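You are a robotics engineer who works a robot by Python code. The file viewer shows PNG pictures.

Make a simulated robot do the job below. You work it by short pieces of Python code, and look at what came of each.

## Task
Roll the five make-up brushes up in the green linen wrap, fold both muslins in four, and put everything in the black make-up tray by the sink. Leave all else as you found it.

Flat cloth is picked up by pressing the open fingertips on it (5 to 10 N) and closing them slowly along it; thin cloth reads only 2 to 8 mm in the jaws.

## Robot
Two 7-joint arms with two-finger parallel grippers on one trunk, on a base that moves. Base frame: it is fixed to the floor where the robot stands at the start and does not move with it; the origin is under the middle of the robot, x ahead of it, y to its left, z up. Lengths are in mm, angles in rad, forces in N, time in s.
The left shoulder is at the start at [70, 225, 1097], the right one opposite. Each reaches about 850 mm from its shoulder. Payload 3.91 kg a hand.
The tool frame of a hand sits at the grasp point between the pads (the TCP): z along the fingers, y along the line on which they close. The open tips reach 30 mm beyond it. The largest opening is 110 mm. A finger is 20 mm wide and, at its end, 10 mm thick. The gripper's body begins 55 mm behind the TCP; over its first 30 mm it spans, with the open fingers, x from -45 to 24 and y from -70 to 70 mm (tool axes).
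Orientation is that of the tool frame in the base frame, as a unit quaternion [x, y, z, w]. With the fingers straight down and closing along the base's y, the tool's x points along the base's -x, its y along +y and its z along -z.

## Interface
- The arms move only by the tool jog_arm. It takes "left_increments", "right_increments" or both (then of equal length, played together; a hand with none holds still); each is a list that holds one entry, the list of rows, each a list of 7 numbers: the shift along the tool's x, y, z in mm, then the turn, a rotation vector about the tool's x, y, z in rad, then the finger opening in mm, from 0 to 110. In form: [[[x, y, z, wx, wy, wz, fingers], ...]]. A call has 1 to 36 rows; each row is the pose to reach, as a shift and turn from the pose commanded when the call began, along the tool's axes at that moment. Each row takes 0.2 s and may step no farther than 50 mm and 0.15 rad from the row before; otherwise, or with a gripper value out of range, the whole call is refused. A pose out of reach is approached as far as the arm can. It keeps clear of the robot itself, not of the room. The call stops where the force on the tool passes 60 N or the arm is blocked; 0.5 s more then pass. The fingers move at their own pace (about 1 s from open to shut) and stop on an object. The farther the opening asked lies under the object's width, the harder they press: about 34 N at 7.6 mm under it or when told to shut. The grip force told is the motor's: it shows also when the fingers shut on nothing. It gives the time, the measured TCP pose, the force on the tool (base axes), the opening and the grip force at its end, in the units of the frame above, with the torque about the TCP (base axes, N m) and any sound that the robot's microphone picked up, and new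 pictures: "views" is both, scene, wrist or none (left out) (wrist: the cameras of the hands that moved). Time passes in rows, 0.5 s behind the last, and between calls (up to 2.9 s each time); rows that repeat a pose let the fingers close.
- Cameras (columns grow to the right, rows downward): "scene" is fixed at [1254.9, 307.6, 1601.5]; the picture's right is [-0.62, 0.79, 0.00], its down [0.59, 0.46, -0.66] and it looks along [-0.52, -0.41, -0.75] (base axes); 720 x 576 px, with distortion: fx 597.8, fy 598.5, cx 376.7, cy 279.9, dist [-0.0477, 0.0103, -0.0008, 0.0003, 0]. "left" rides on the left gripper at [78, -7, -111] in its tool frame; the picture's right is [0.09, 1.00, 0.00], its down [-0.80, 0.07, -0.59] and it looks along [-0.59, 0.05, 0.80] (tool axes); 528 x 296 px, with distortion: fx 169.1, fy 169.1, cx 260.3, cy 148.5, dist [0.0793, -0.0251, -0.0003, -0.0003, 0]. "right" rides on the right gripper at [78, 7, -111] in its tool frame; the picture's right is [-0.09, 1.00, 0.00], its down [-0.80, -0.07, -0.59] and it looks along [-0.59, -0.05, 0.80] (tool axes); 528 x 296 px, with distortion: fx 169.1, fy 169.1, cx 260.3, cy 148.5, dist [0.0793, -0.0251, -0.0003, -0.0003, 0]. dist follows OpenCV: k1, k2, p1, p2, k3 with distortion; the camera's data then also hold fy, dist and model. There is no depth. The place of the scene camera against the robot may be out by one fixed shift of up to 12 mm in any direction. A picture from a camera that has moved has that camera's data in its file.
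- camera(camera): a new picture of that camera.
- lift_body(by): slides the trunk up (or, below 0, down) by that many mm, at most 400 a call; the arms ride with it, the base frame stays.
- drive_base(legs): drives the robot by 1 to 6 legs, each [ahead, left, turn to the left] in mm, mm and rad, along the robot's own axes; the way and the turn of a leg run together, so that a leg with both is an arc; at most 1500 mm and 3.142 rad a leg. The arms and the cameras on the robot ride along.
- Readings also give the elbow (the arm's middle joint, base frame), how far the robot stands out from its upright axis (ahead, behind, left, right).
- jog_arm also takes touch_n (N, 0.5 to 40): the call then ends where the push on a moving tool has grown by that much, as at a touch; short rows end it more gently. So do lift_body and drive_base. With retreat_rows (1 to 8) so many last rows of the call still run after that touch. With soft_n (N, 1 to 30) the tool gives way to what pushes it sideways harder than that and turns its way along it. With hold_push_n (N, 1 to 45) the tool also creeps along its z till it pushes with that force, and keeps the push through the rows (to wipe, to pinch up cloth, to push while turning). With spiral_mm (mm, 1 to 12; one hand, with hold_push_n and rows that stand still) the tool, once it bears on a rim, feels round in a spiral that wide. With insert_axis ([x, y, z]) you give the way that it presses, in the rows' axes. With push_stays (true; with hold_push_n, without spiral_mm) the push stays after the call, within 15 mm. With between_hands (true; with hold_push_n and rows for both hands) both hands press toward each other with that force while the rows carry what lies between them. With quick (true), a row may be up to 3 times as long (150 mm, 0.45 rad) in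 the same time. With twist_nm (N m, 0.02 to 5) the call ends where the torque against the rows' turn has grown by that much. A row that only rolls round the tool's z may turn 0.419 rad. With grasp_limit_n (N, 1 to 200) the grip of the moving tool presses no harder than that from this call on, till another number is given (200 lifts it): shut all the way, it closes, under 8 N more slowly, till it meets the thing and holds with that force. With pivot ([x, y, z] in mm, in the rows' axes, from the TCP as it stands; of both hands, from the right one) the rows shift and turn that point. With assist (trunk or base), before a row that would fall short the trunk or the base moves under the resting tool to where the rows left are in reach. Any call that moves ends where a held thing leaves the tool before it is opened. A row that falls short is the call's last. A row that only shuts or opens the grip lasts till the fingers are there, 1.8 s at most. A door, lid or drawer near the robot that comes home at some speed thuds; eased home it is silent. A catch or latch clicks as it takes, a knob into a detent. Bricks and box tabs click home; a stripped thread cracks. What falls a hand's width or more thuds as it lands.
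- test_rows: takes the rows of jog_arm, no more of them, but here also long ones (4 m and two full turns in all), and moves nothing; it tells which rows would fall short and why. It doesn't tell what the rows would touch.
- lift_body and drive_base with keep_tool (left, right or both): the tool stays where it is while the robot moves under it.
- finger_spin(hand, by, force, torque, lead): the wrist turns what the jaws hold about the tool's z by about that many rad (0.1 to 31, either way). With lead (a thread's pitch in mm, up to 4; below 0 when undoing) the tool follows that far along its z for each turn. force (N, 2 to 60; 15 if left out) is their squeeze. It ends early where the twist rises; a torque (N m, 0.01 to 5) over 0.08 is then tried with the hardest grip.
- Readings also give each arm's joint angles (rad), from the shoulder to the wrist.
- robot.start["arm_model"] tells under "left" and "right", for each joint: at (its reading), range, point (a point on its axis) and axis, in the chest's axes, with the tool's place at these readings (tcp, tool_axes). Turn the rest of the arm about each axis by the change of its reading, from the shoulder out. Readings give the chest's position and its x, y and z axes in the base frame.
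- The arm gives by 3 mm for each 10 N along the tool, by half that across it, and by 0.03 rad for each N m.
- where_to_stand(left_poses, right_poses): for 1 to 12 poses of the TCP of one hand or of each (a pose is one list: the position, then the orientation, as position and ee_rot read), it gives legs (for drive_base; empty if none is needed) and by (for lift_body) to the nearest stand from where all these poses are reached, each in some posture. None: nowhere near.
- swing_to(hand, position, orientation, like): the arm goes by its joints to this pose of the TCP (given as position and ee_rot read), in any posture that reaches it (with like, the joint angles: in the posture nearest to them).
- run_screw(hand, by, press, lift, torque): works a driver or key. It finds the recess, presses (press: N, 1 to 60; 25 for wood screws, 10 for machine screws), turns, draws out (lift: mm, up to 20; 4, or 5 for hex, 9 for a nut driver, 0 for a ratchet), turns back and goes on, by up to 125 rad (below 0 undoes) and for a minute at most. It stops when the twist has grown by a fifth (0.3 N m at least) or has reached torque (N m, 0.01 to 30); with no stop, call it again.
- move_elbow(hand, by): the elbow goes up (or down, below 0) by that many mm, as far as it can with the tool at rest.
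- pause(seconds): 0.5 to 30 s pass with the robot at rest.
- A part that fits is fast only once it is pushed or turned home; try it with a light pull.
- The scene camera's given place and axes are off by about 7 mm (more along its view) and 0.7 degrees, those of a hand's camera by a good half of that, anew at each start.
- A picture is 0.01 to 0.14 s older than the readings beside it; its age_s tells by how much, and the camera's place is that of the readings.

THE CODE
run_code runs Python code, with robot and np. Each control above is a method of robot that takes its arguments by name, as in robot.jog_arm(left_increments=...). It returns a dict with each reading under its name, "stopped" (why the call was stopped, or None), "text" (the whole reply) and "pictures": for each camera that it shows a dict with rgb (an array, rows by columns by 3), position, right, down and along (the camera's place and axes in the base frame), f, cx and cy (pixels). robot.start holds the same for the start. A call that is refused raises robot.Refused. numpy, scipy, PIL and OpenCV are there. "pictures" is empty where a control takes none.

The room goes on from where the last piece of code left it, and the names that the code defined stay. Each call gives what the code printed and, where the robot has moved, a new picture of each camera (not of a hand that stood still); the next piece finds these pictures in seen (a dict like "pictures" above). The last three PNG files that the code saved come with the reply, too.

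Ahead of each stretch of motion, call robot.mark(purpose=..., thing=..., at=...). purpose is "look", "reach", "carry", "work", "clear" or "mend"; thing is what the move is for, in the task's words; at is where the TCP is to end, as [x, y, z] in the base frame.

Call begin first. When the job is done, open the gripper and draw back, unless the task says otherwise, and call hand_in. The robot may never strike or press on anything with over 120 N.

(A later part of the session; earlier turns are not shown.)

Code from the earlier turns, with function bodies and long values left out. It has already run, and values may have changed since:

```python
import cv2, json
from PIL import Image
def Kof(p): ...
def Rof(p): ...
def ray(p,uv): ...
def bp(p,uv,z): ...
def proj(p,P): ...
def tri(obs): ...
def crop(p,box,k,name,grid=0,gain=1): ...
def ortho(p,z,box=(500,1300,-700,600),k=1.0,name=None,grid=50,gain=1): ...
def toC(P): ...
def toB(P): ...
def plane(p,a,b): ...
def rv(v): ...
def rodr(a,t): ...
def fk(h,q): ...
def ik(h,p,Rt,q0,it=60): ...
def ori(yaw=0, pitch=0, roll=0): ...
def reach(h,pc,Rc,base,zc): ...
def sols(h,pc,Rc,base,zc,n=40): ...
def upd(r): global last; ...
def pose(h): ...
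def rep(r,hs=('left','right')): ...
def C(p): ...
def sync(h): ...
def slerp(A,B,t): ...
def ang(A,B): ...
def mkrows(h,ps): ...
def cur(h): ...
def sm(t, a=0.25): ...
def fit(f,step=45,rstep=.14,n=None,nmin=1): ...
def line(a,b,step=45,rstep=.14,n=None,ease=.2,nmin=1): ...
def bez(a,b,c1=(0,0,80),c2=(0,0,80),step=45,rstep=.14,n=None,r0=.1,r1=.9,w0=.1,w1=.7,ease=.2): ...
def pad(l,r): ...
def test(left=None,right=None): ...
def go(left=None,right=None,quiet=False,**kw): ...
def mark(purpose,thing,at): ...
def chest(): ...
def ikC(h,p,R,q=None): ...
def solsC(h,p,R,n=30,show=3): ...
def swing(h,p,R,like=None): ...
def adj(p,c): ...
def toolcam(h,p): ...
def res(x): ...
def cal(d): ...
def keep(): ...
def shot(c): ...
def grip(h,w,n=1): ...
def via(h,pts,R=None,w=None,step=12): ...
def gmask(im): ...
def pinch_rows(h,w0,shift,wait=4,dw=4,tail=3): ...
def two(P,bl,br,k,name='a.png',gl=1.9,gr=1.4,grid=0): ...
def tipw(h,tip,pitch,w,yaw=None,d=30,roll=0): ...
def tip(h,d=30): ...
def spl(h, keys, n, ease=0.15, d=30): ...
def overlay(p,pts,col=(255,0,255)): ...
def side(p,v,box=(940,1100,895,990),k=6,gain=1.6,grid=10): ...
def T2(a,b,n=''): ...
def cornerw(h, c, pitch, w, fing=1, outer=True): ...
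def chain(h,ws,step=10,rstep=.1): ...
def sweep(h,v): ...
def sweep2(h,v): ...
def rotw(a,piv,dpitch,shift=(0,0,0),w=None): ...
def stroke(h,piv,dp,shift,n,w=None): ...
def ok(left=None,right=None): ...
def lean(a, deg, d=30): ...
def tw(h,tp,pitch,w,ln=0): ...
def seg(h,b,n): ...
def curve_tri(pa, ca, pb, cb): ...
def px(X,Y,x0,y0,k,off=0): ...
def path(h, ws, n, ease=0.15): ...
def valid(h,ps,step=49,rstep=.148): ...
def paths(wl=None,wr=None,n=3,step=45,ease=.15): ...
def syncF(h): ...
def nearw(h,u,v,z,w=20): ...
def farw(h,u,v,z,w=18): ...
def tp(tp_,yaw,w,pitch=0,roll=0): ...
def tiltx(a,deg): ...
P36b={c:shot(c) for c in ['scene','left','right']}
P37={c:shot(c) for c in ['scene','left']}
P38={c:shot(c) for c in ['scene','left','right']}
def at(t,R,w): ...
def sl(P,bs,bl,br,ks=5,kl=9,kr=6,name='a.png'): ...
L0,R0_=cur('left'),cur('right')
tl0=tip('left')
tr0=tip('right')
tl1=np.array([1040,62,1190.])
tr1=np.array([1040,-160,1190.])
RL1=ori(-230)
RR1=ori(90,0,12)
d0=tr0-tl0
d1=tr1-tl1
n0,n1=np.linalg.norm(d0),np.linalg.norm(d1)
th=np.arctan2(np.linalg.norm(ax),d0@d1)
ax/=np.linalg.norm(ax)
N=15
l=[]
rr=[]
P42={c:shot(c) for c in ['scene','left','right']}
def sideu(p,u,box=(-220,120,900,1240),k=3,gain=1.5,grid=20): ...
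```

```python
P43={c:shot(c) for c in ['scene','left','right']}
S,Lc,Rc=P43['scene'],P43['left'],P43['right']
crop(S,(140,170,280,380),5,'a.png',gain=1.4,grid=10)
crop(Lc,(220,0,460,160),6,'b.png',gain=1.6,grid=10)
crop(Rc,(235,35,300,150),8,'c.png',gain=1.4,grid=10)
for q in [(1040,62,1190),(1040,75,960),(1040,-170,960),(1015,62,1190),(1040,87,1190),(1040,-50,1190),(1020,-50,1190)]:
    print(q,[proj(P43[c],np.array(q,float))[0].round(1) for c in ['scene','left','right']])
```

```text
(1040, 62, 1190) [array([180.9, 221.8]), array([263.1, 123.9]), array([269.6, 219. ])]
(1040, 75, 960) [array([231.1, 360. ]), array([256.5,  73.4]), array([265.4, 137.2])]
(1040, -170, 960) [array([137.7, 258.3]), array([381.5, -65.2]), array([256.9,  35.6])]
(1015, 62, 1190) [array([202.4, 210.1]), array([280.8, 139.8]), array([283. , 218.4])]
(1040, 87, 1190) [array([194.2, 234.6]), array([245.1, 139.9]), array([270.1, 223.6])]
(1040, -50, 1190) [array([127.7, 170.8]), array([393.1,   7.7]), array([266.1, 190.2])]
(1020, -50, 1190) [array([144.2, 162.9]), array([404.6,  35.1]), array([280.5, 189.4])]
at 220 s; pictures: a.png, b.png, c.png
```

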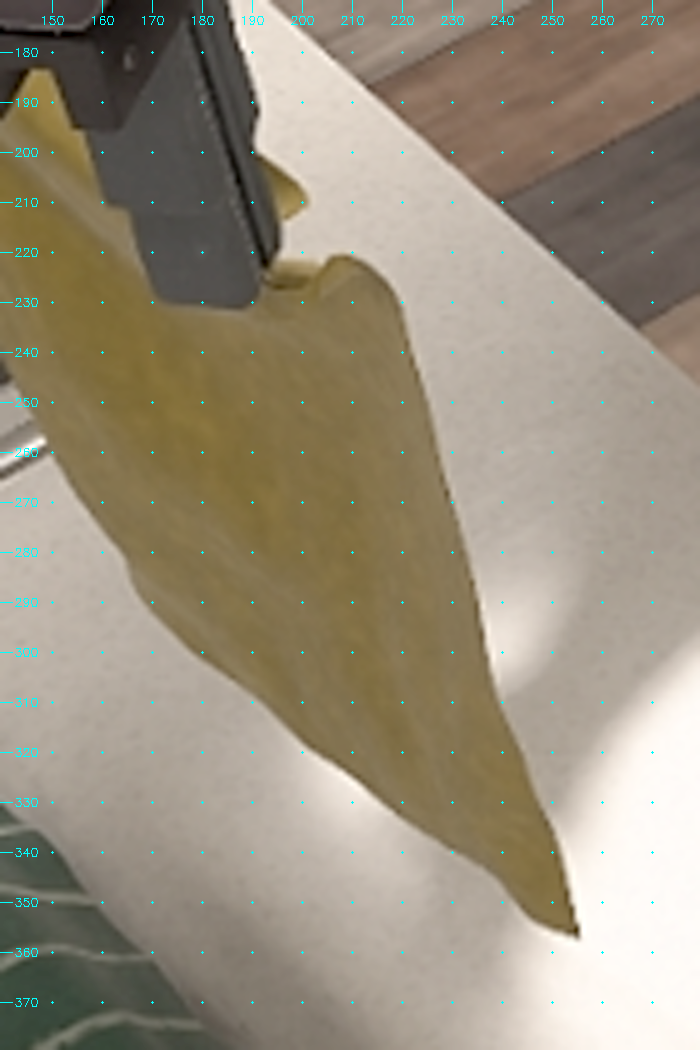

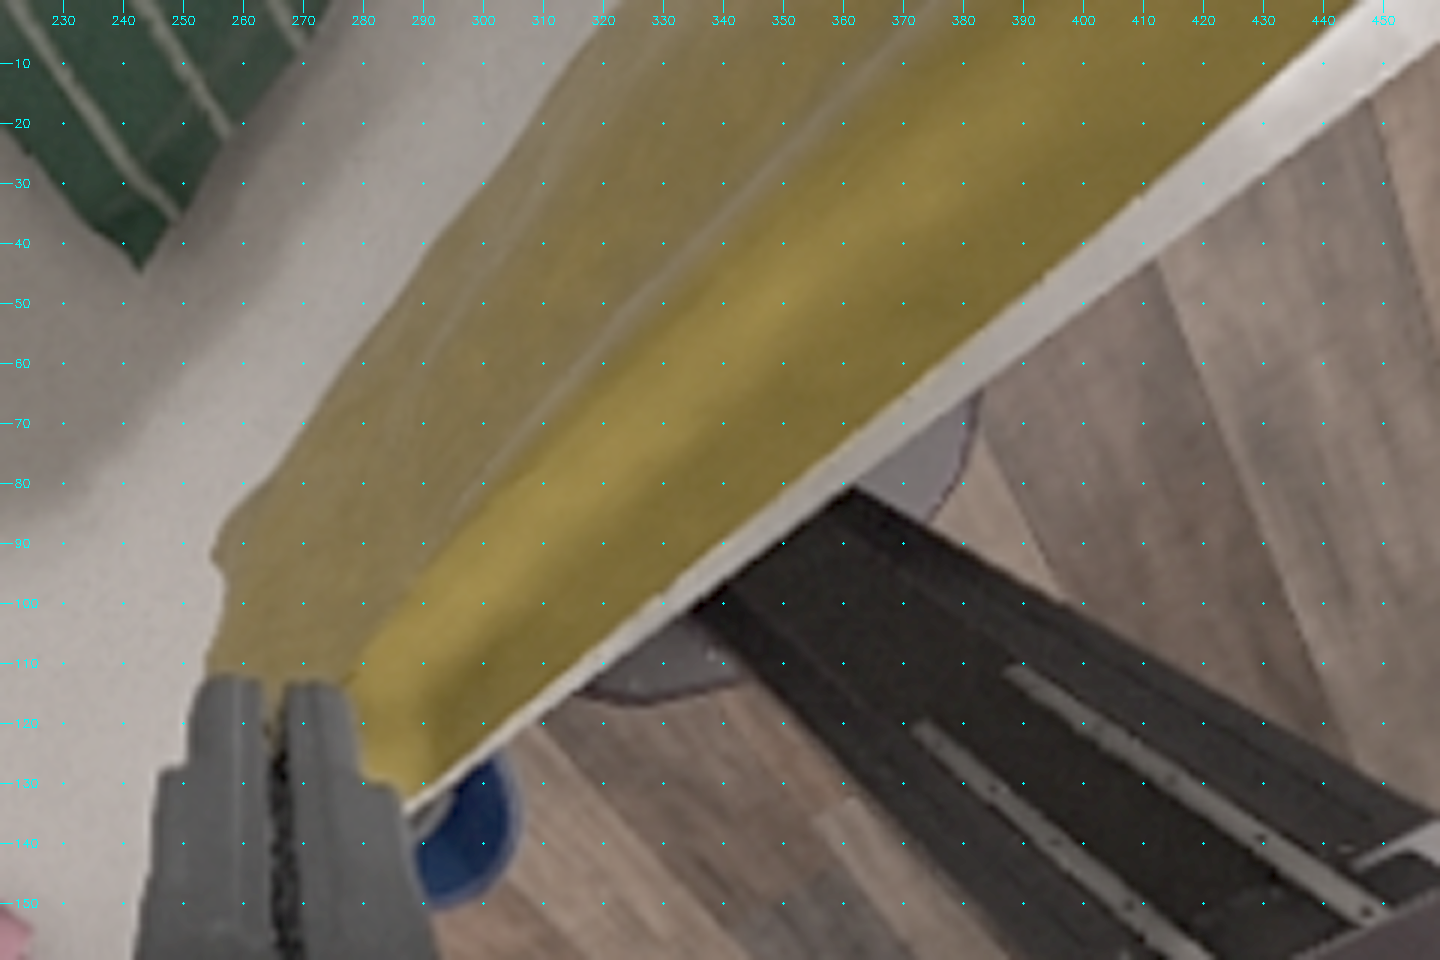

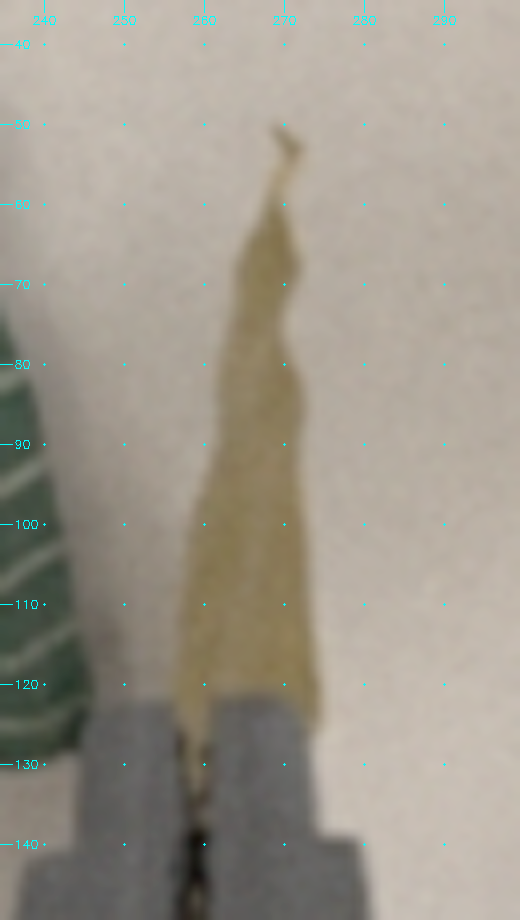

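```python
print('Y4',tri([(S,(255.3,357.3)),(Lc,(255,92))]))
print('Y3',tri([(S,(166,289)),(Rc,(268.5,50.5))]))
c0=np.array(Lc['position']);n=np.cross(ray(Lc,(287,135))[0],ray(Lc,(447,0))[0]);d=ray(S,(201,210))[0];s0=np.array(S['position'])
Y1=s0+d*((c0-s0)@n)/(d@n);print('Y1',Y1,proj(Lc,Y1))
for uv in [(150,183),(86,119),(103,133),(191,200)]:
    d=ray(S,uv)[0];print(uv,s0+d*((c0-s0)@n)/(d@n))
print(pose('left')[0]+30*pose('left')[1][:,2],pose('right')[0]+30*pose('right')[1][:,2])
```

```text
Y4 (array([1018.85,  100.86,  972.37]), [array([-0.3,  0.2]), array([0.1, 0.2])])
Y3 (array([1024.19, -130.6 ,  914.74]), [array([ 2.7, -1.5]), array([-2.1, -0.2])])
Y1 [1023.7    80.47 1207.61] [[261.57 156.5 ]]
(150, 183) [1089.6   171.21 1332.11]
(86, 119) [1051.17  -86.85 1243.42]
(103, 133) [1049.74  -49.67 1243.79]
(191, 200) [1012.17   32.49 1183.31]
[1038.94   61.5  1188.6 ] [1040.07 -160.51 1190.37]
at 220 s; pictures: none, as the robot has not moved
```

```python
Y4=np.array([1018.85,100.86,972.4]);gr=np.array([1040,-165,1200.]);gl=np.array([1039,61.5,1188.6])
for z in range(910,990,10):
    Y=bp(Rc,(268.5,50.3),z);Y=np.array(Y).ravel()
    print(Y.round(),np.linalg.norm(Y-Y4).round(),np.linalg.norm(Y-gr).round(),np.linalg.norm(Y-gl).round(),proj(S,Y)[0].round(1))
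crop(S,(110,190,220,330),8,'a.png',gain=1.4,grid=10)
for Pk in (P36b,P37,P38):
    pass
print('diag',np.linalg.norm(np.array([921.3,123.9,922.5])-[999,129.5,1249]),'Y2',np.linalg.norm(np.array([1037.5,96.8,1014])-[999,129.5,1249]),'Y4',np.linalg.norm(np.array([1023.5,74.5,1031.4])-[999,129.5,1249]))
```

```text
[1020. -128.  910.] 238.0 293.0 338.0 [172.8 288.8]
[1020. -132.  920.] 239.0 283.0 332.0 [169.7 283.3]
[1020. -135.  930.] 240.0 272.0 326.0 [166.6 277.8]
[1021. -139.  940.] 242.0 262.0 320.0 [163.5 272.1]
[1021. -142.  950.] 244.0 252.0 314.0 [160.3 266.4]
[1021. -146.  960.] 247.0 241.0 309.0 [157.1 260.6]
[1022. -149.  970.] 250.0 231.0 304.0 [153.8 254.7]
[1022. -153.  980.] 254.0 221.0 300.0 [150.5 248.8]
diag 335.6648626234209 Y2 240.36751028373197 Y4 225.77646024331224
at 220 s; pictures: a.png
```

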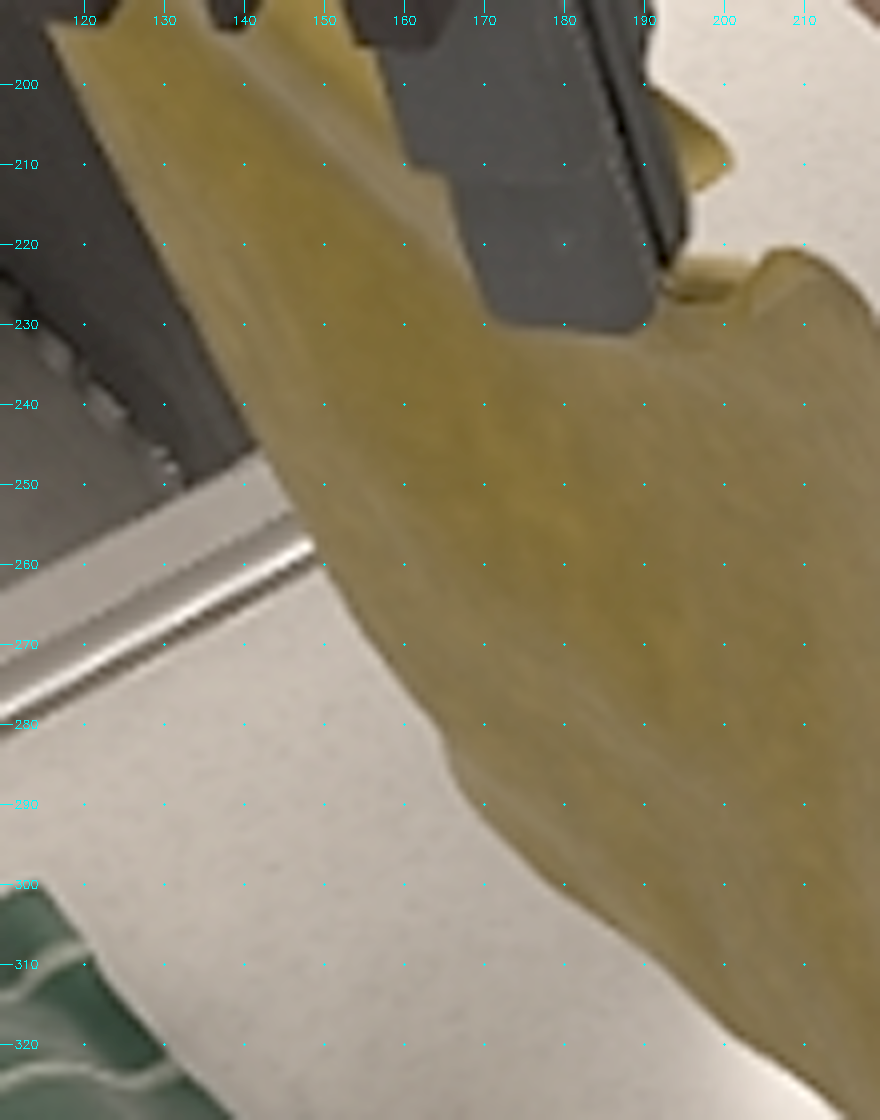

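```python
vl,vr=62,-156
def LR(ul,hl,ur,hr,yawl=-285,pl=0,pr=0,roll=8,w=0):
    return tp((ul,vl,909+hl),yawl,w,pl),tp((ur,vr,909+hr),90,w,pr,roll)
keys=[LR(985,275,985,322,-260,-8,-5),LR(915,250,915,298,-285,-18,-12)]
lA,rA=paths([k[0] for k in keys],[k[1] for k in keys],n=9,step=30,ease=.25)
print(len(lA),ok(lA,rA))
for k in keys+[LR(930,215,930,263,-285,-15,-10)]:
    print(ikC('left',*k[0][:2]),ikC('right',*k[1][:2]))
```

```text
11 True
(array([ 2.78,  0.42, -2.44,  1.87, -1.18,  1.07, -1.85]), True) (array([ 2.67,  0.34, -2.11,  1.73, -1.12,  1.1 ,  1.42]), True)
(array([ 2.82,  0.47, -2.46,  2.05, -1.12,  1.16, -2.19]), True) (array([ 2.63,  0.46, -1.99,  1.95, -1.11,  1.12,  1.59]), True)
(array([ 2.74,  0.5 , -2.46,  2.08, -1.06,  1.02, -2.12]), True) (array([ 2.56,  0.47, -2.01,  1.98, -1.06,  0.99,  1.62]), True)
at 220 s; pictures: scene
```

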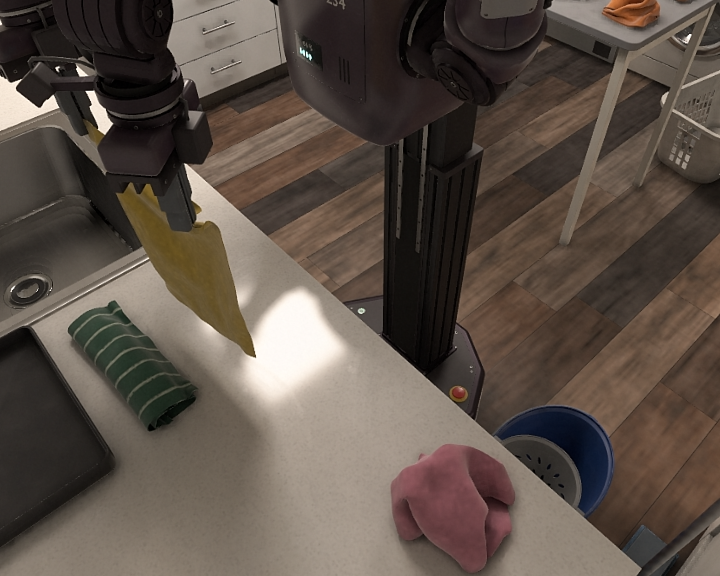

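```python
mark('work','yellow muslin: first fold',lA[-1][0])
r=go(lA,rA)
```

```text
t 223.7 stopped None
  left [ 923.7   62.4 1185.9] z [-0.31  0.01 -0.95] x [-0.24 -0.97  0.07] F [-0.8 -0.6 -0.4] w 1.6 gf 20.9 q [ 2.74  0.53 -2.36  2.05 -1.28  1.11 -2.23]
  right [ 920.9 -160.4 1236.7] z [-0.2   0.14 -0.97] x [-0.03 -0.99 -0.13] F [1.  0.6 1.4] w 1.8 gf 20.3 q [ 2.63  0.47 -1.97  1.96 -1.12  1.11  1.6 ]
at 224 s; pictures: scene, right, left
```

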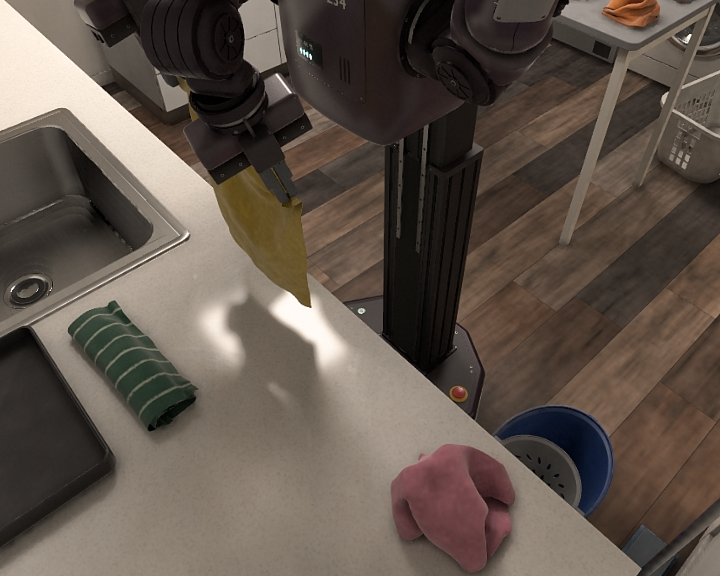

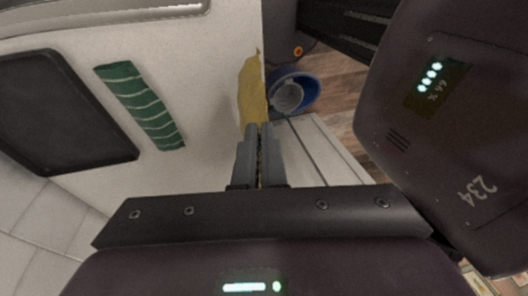

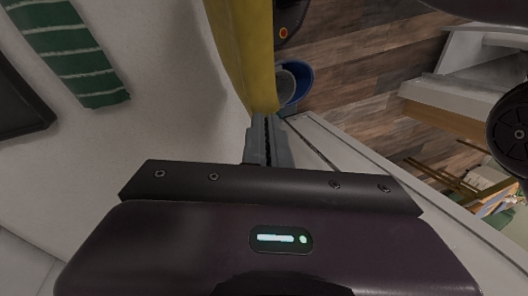

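```python
P44={c:shot(c) for c in ['scene','left','right']}
S,Lc,Rc=P44['scene'],P44['left'],P44['right']
crop(S,(150,60,380,340),4,'a.png',gain=1.4,grid=20)
two(P44,(160,0,400,170),(200,0,340,170),5,'b.png',grid=10)
```

```text
at 224 s; pictures: a.png, b.png
```

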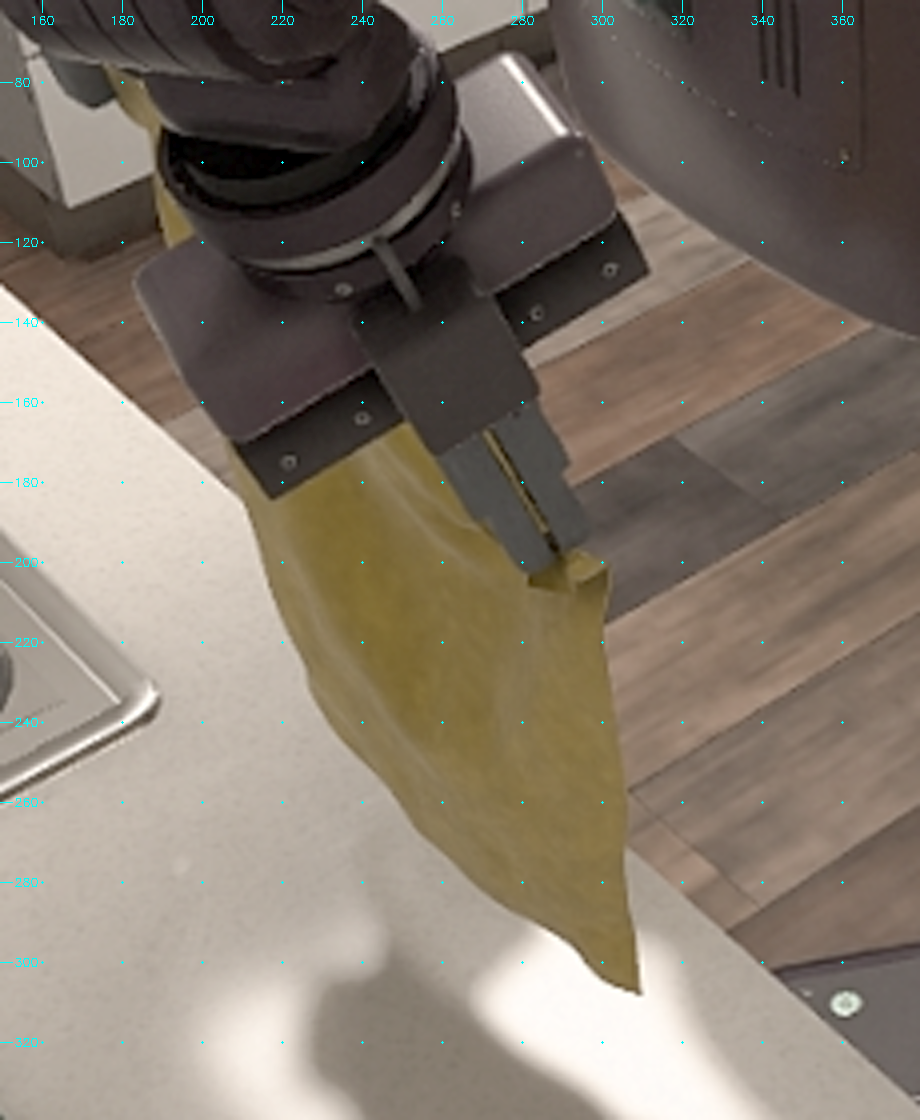

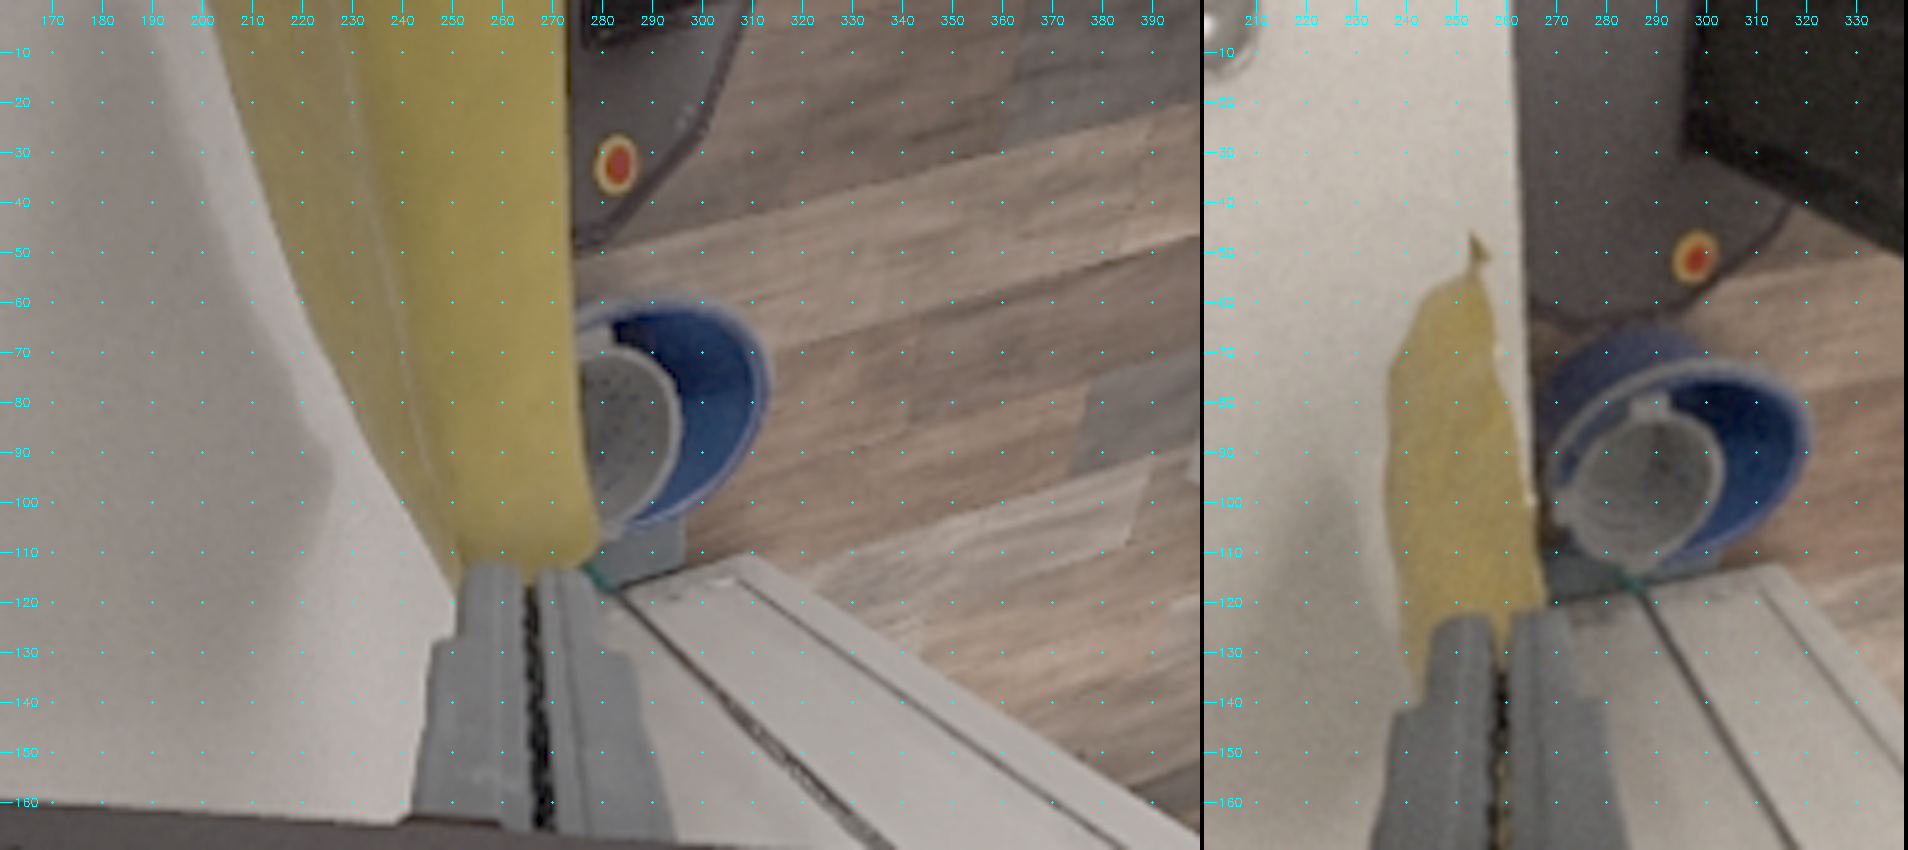

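```python
keys=[LR(928,218,928,266,-285,-15,-10),LR(980,172,980,221,-285,-10,-6),LR(1042,120,1047,168,-285,-3,0),LR(1097,76,1108,122,-285,0,3)]
lB,rB=paths([k[0] for k in keys],[k[1] for k in keys],n=12,step=26,ease=.2)
print(len(lB))
mark('work','yellow muslin: first fold',lB[-1][0])
if ok(lB,rB): r=go(lB,rB)
```

```text
13
t 227.4 stopped None
  left [1096.4   63.1 1013.5] z [-0.  0. -1.] x [-0.26 -0.97 -0.  ] F [-2.   0.6  0. ] w 1.6 gf 20.4 q [ 2.07  0.52 -2.22  1.65 -1.15  0.4  -2.33]
  right [1105.9 -159.7 1061.5] z [ 0.05  0.14 -0.99] x [ 0.01 -0.99 -0.14] F [-0.4  0.3 -0.4] w 1.8 gf 20.3 q [ 2.18  0.27 -2.22  1.6  -0.91  0.56  1.36]
at 227 s; pictures: scene, right, left
```

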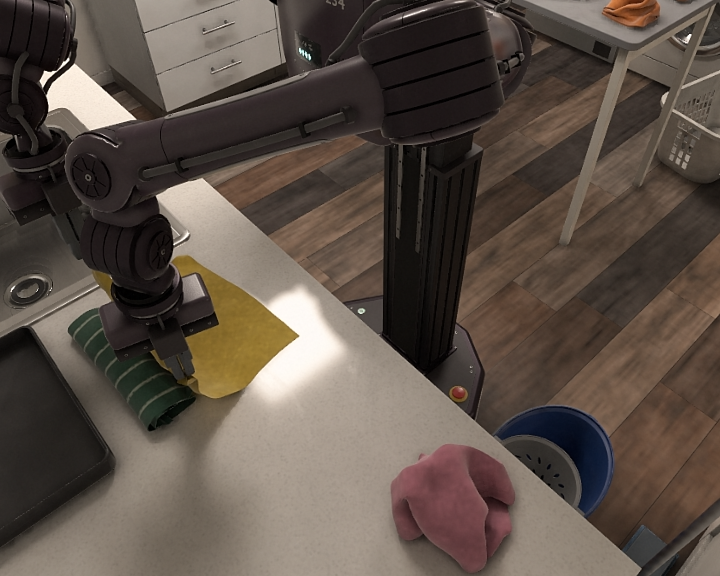

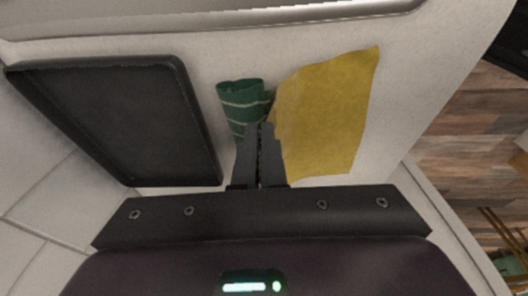

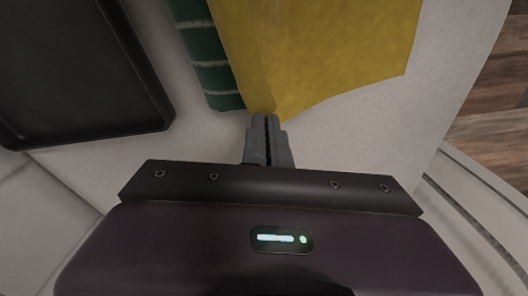

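```python
P45={c:shot(c) for c in ['scene','left','right']}
S,Lc,Rc=P45['scene'],P45['left'],P45['right']
def o3(P,z=909,box=(840,1140,-230,170),k=2.2,name='a.png',cams=('scene','left','right'),grid=20):
    g={'scene':1.3,'left':1.7,'right':1.3}
    ims=[ortho(P[c],z,box=box,k=k,grid=grid,gain=g[c]) for c in cams]
    if len(ims)==3: im=np.vstack([np.hstack(ims[:2]),np.hstack([ims[2],np.zeros_like(ims[2])])])
    else: im=np.hstack(ims)
    Image.fromarray(im).save(name)
o3(P45)
```

```text
at 228 s; pictures: a.png
```

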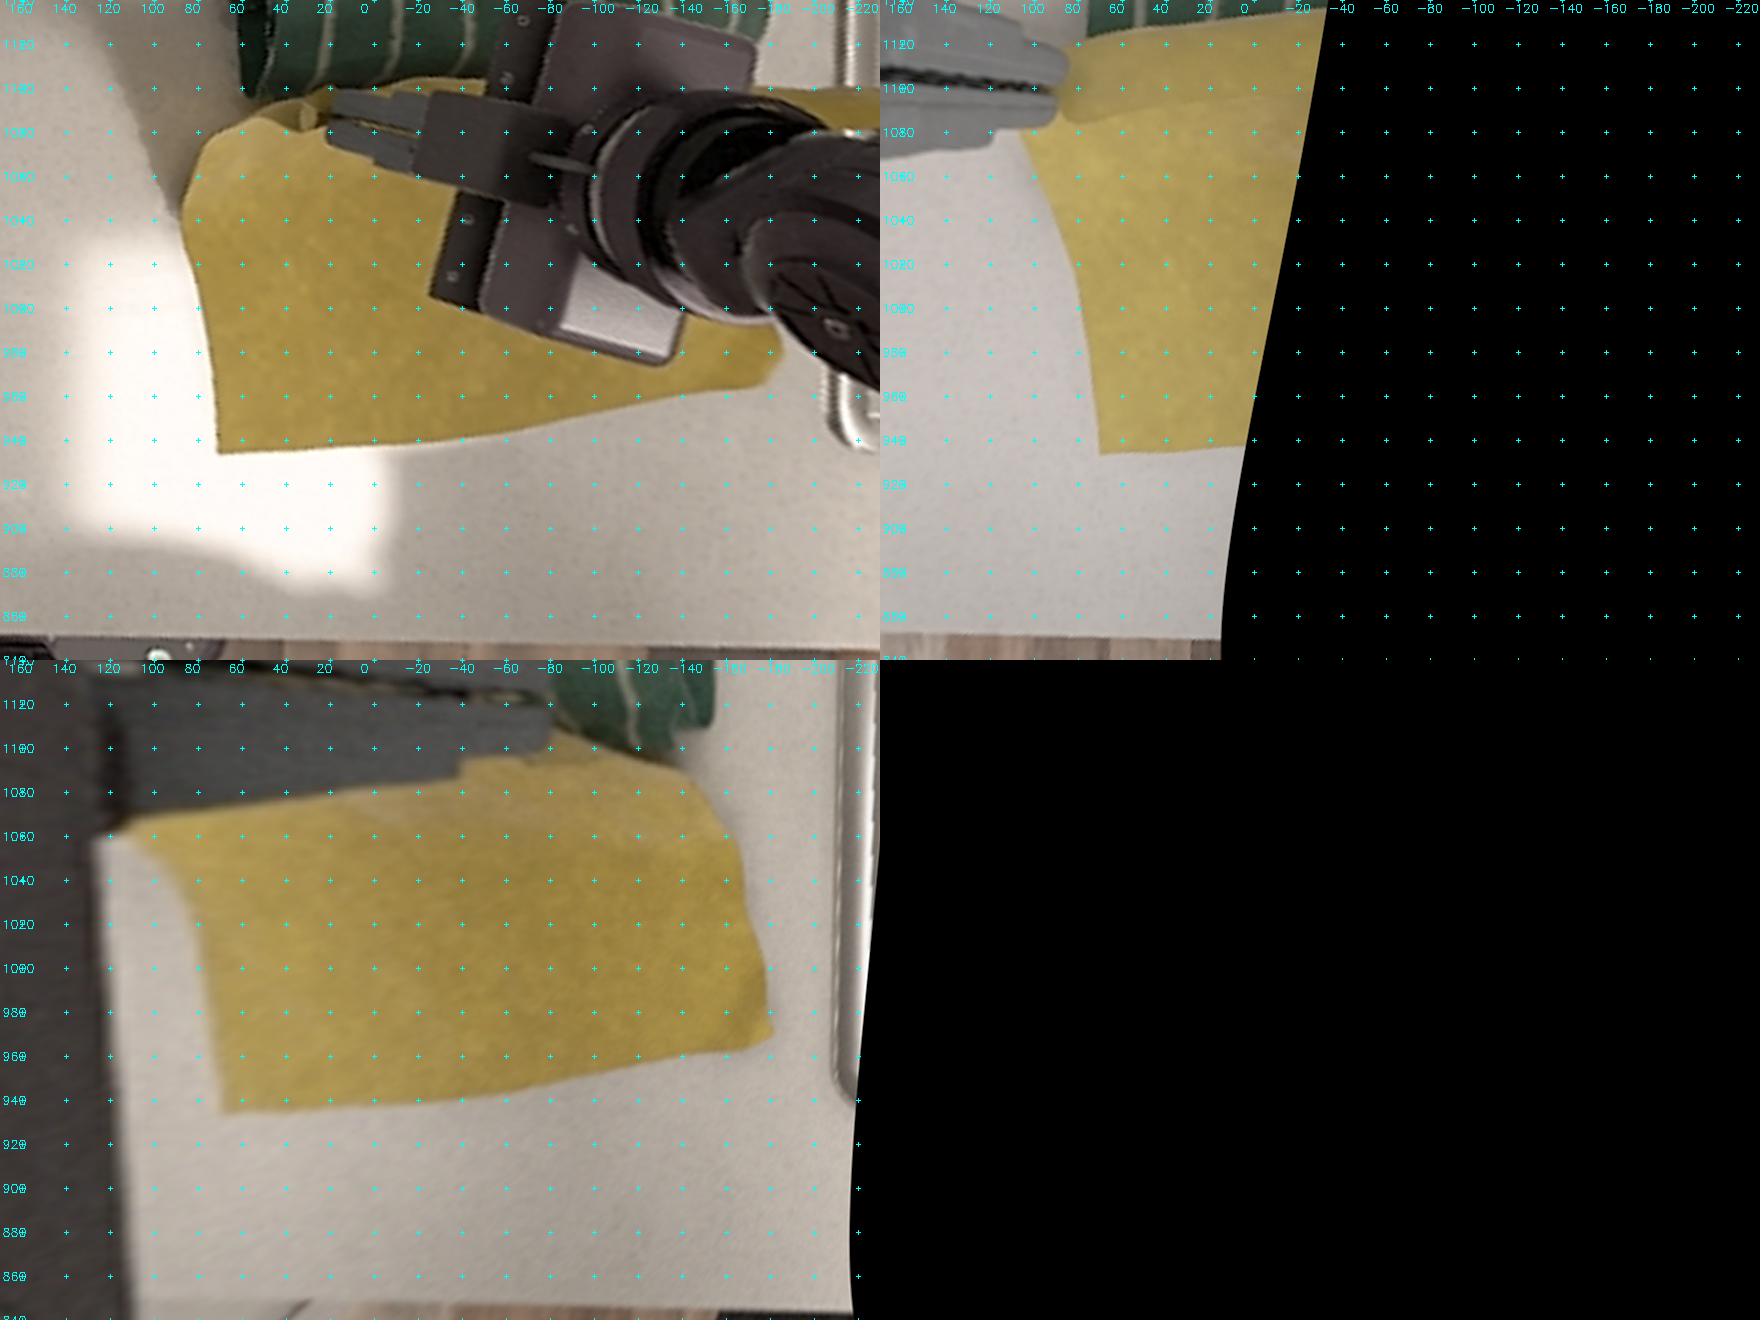

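```python
crop(S,(165,320,310,410),9,'a.png',gain=1.3,grid=10)
crop(Rc,(250,30,400,140),8,'b.png',gain=1.3,grid=10)
c=np.array(Rc['position']);print(c)
pts=[(970,-181),(1000,-178),(1030,-170),(1060,-163),(1080,-152),(1089,-141),(1093,-120),(1100,-100),(1108,-82)]
for slope in (0.06,0.13):
    E=[]
    for u,v in pts:
        d=np.array([u,v,909.])-c
        # plane v=-181+slope*(u-970)
        t=(-181+slope*(c[0]-970)-c[1])/(d[1]-slope*d[0]);E.append(c+t*d)
    E=np.array(E);print(E.round(),np.linalg.norm(np.diff(E,axis=0),axis=1).sum())
```

```text
[1094.95 -251.97 1150.46]
[[ 970. -181.  909.]
 [1001. -179.  913.]
 [1036. -177.  930.]
 [1065. -175.  942.]
 [1083. -174.  963.]
 [1091. -174.  980.]
 [1094. -174. 1007.]
 [1098. -173. 1026.]
 [1101. -173. 1038.]] 207.6552363739926
[[ 970. -181.  909.]
 [ 999. -177.  906.]
 [1032. -173.  918.]
 [1062. -169.  925.]
 [1082. -166.  944.]
 [1090. -165.  962.]
 [1094. -165.  991.]
 [1098. -164. 1011.]
 [1102. -164. 1025.]] 207.67061558644843
at 228 s; pictures: a.png, b.png
```

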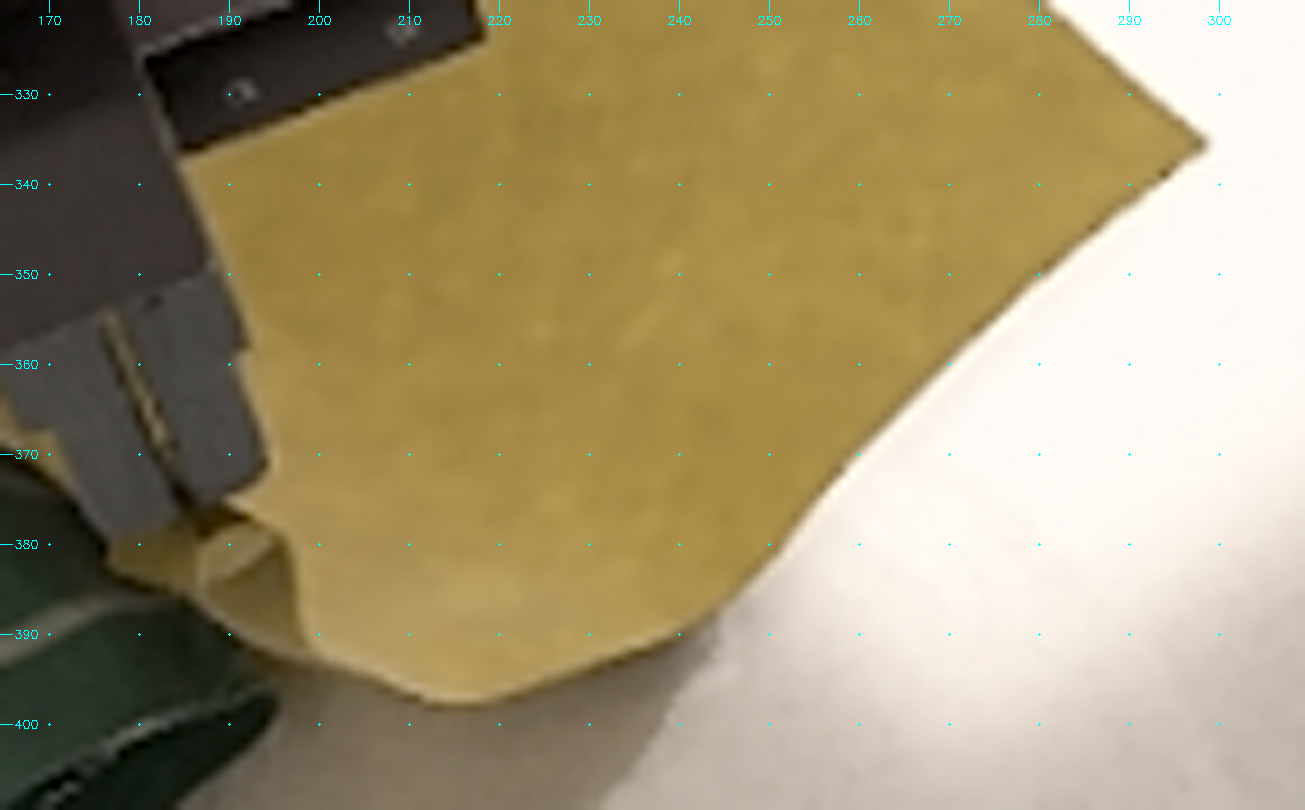

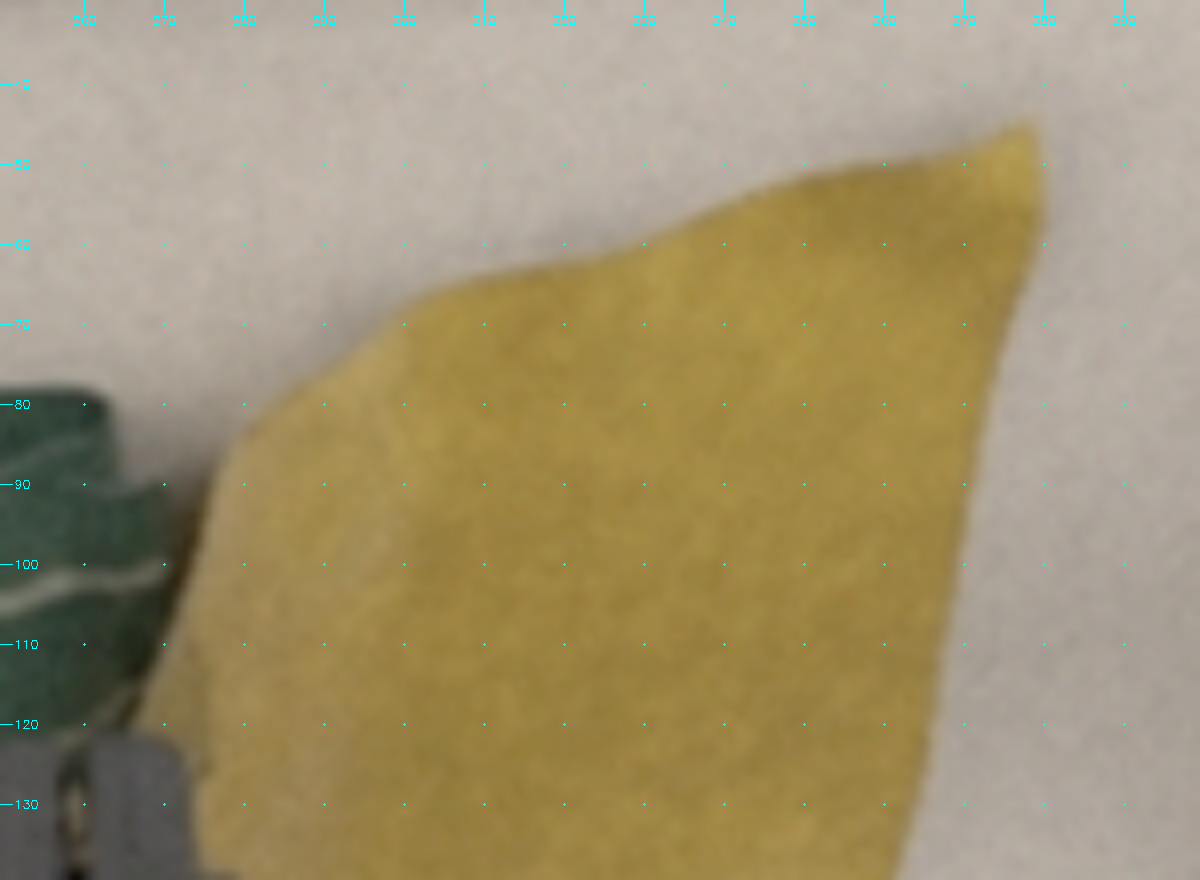

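```python
e1=np.array([.99,.135,0]);e2=np.array([-.135,.99,0])
Y4=np.array([934,71,909.]);Y3=np.array([968,-182,909.]);up=np.array([0,0,1.])
def K(al,hl,ar,hr,pit,yr=98):
    return tp(Y4+al*e1-28*e2+hl*up,-283,0,pit),tp(Y3+ar*e1+10*e2+hr*up,yr,0,pit,6)
keys=[K(135,78,130,100,3,93),K(90,70,80,82,6,96),K(52,44,40,50,10),K(31,14,17,14,12)]
lB,rB=paths([k[0] for k in keys],[k[1] for k in keys],n=12,step=20,ease=.2)
print(len(lB),[round(np.linalg.norm(a[0]+30*a[1][:,2]-b[0]-30*b[1][:,2])) for a,b in zip(lB,rB)])
mark('work','yellow muslin: first fold',lB[-1][0])
if ok(lB,rB): r=go(lB,rB)
```

```text
13 [222, 220, 218, 218, 218, 218, 218, 218, 218, 218, 218, 218, 218]
t 230.6 stopped None
  left [960.8  49.  950.7] z [ 0.21  0.   -0.98] x [-0.22 -0.97 -0.05] F [-0.3  0.6  1.8] w 1.6 gf 21.6 q [ 1.98  0.73 -2.2   2.27 -1.09 -0.19 -1.92]
  right [ 976.8 -172.9  952.7] z [ 0.2   0.1  -0.97] x [ 0.16 -0.99 -0.07] F [ 1.4 -1.1  0.8] w 1.8 gf 20.3 q [ 2.06  0.37 -2.24  2.14 -0.85 -0.08  1.51]
at 231 s; pictures: scene, right, left
```

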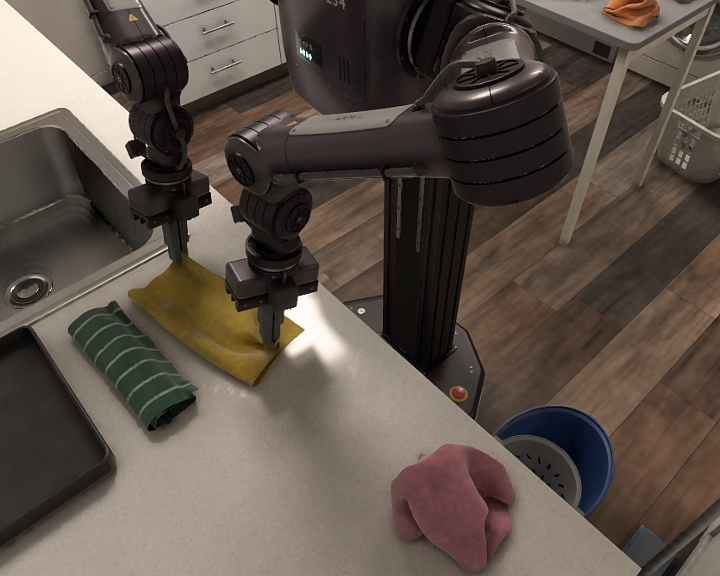

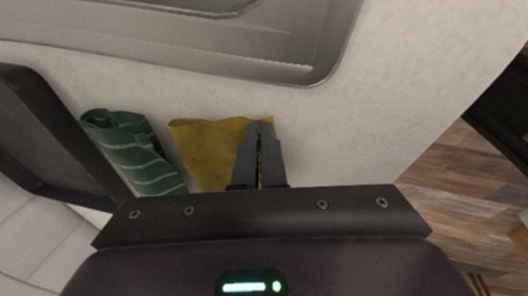

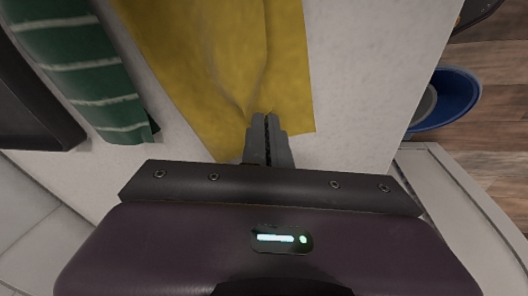

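```python
P46={c:shot(c) for c in ['scene','left','right']}
S,Lc,Rc=P46['scene'],P46['left'],P46['right']
o3(P46,911,box=(880,1140,-230,130),k=2.5)
crop(S,(170,280,330,410),7,'b.png',gain=1.3,grid=10)
```

```text
at 231 s; pictures: a.png, b.png
```

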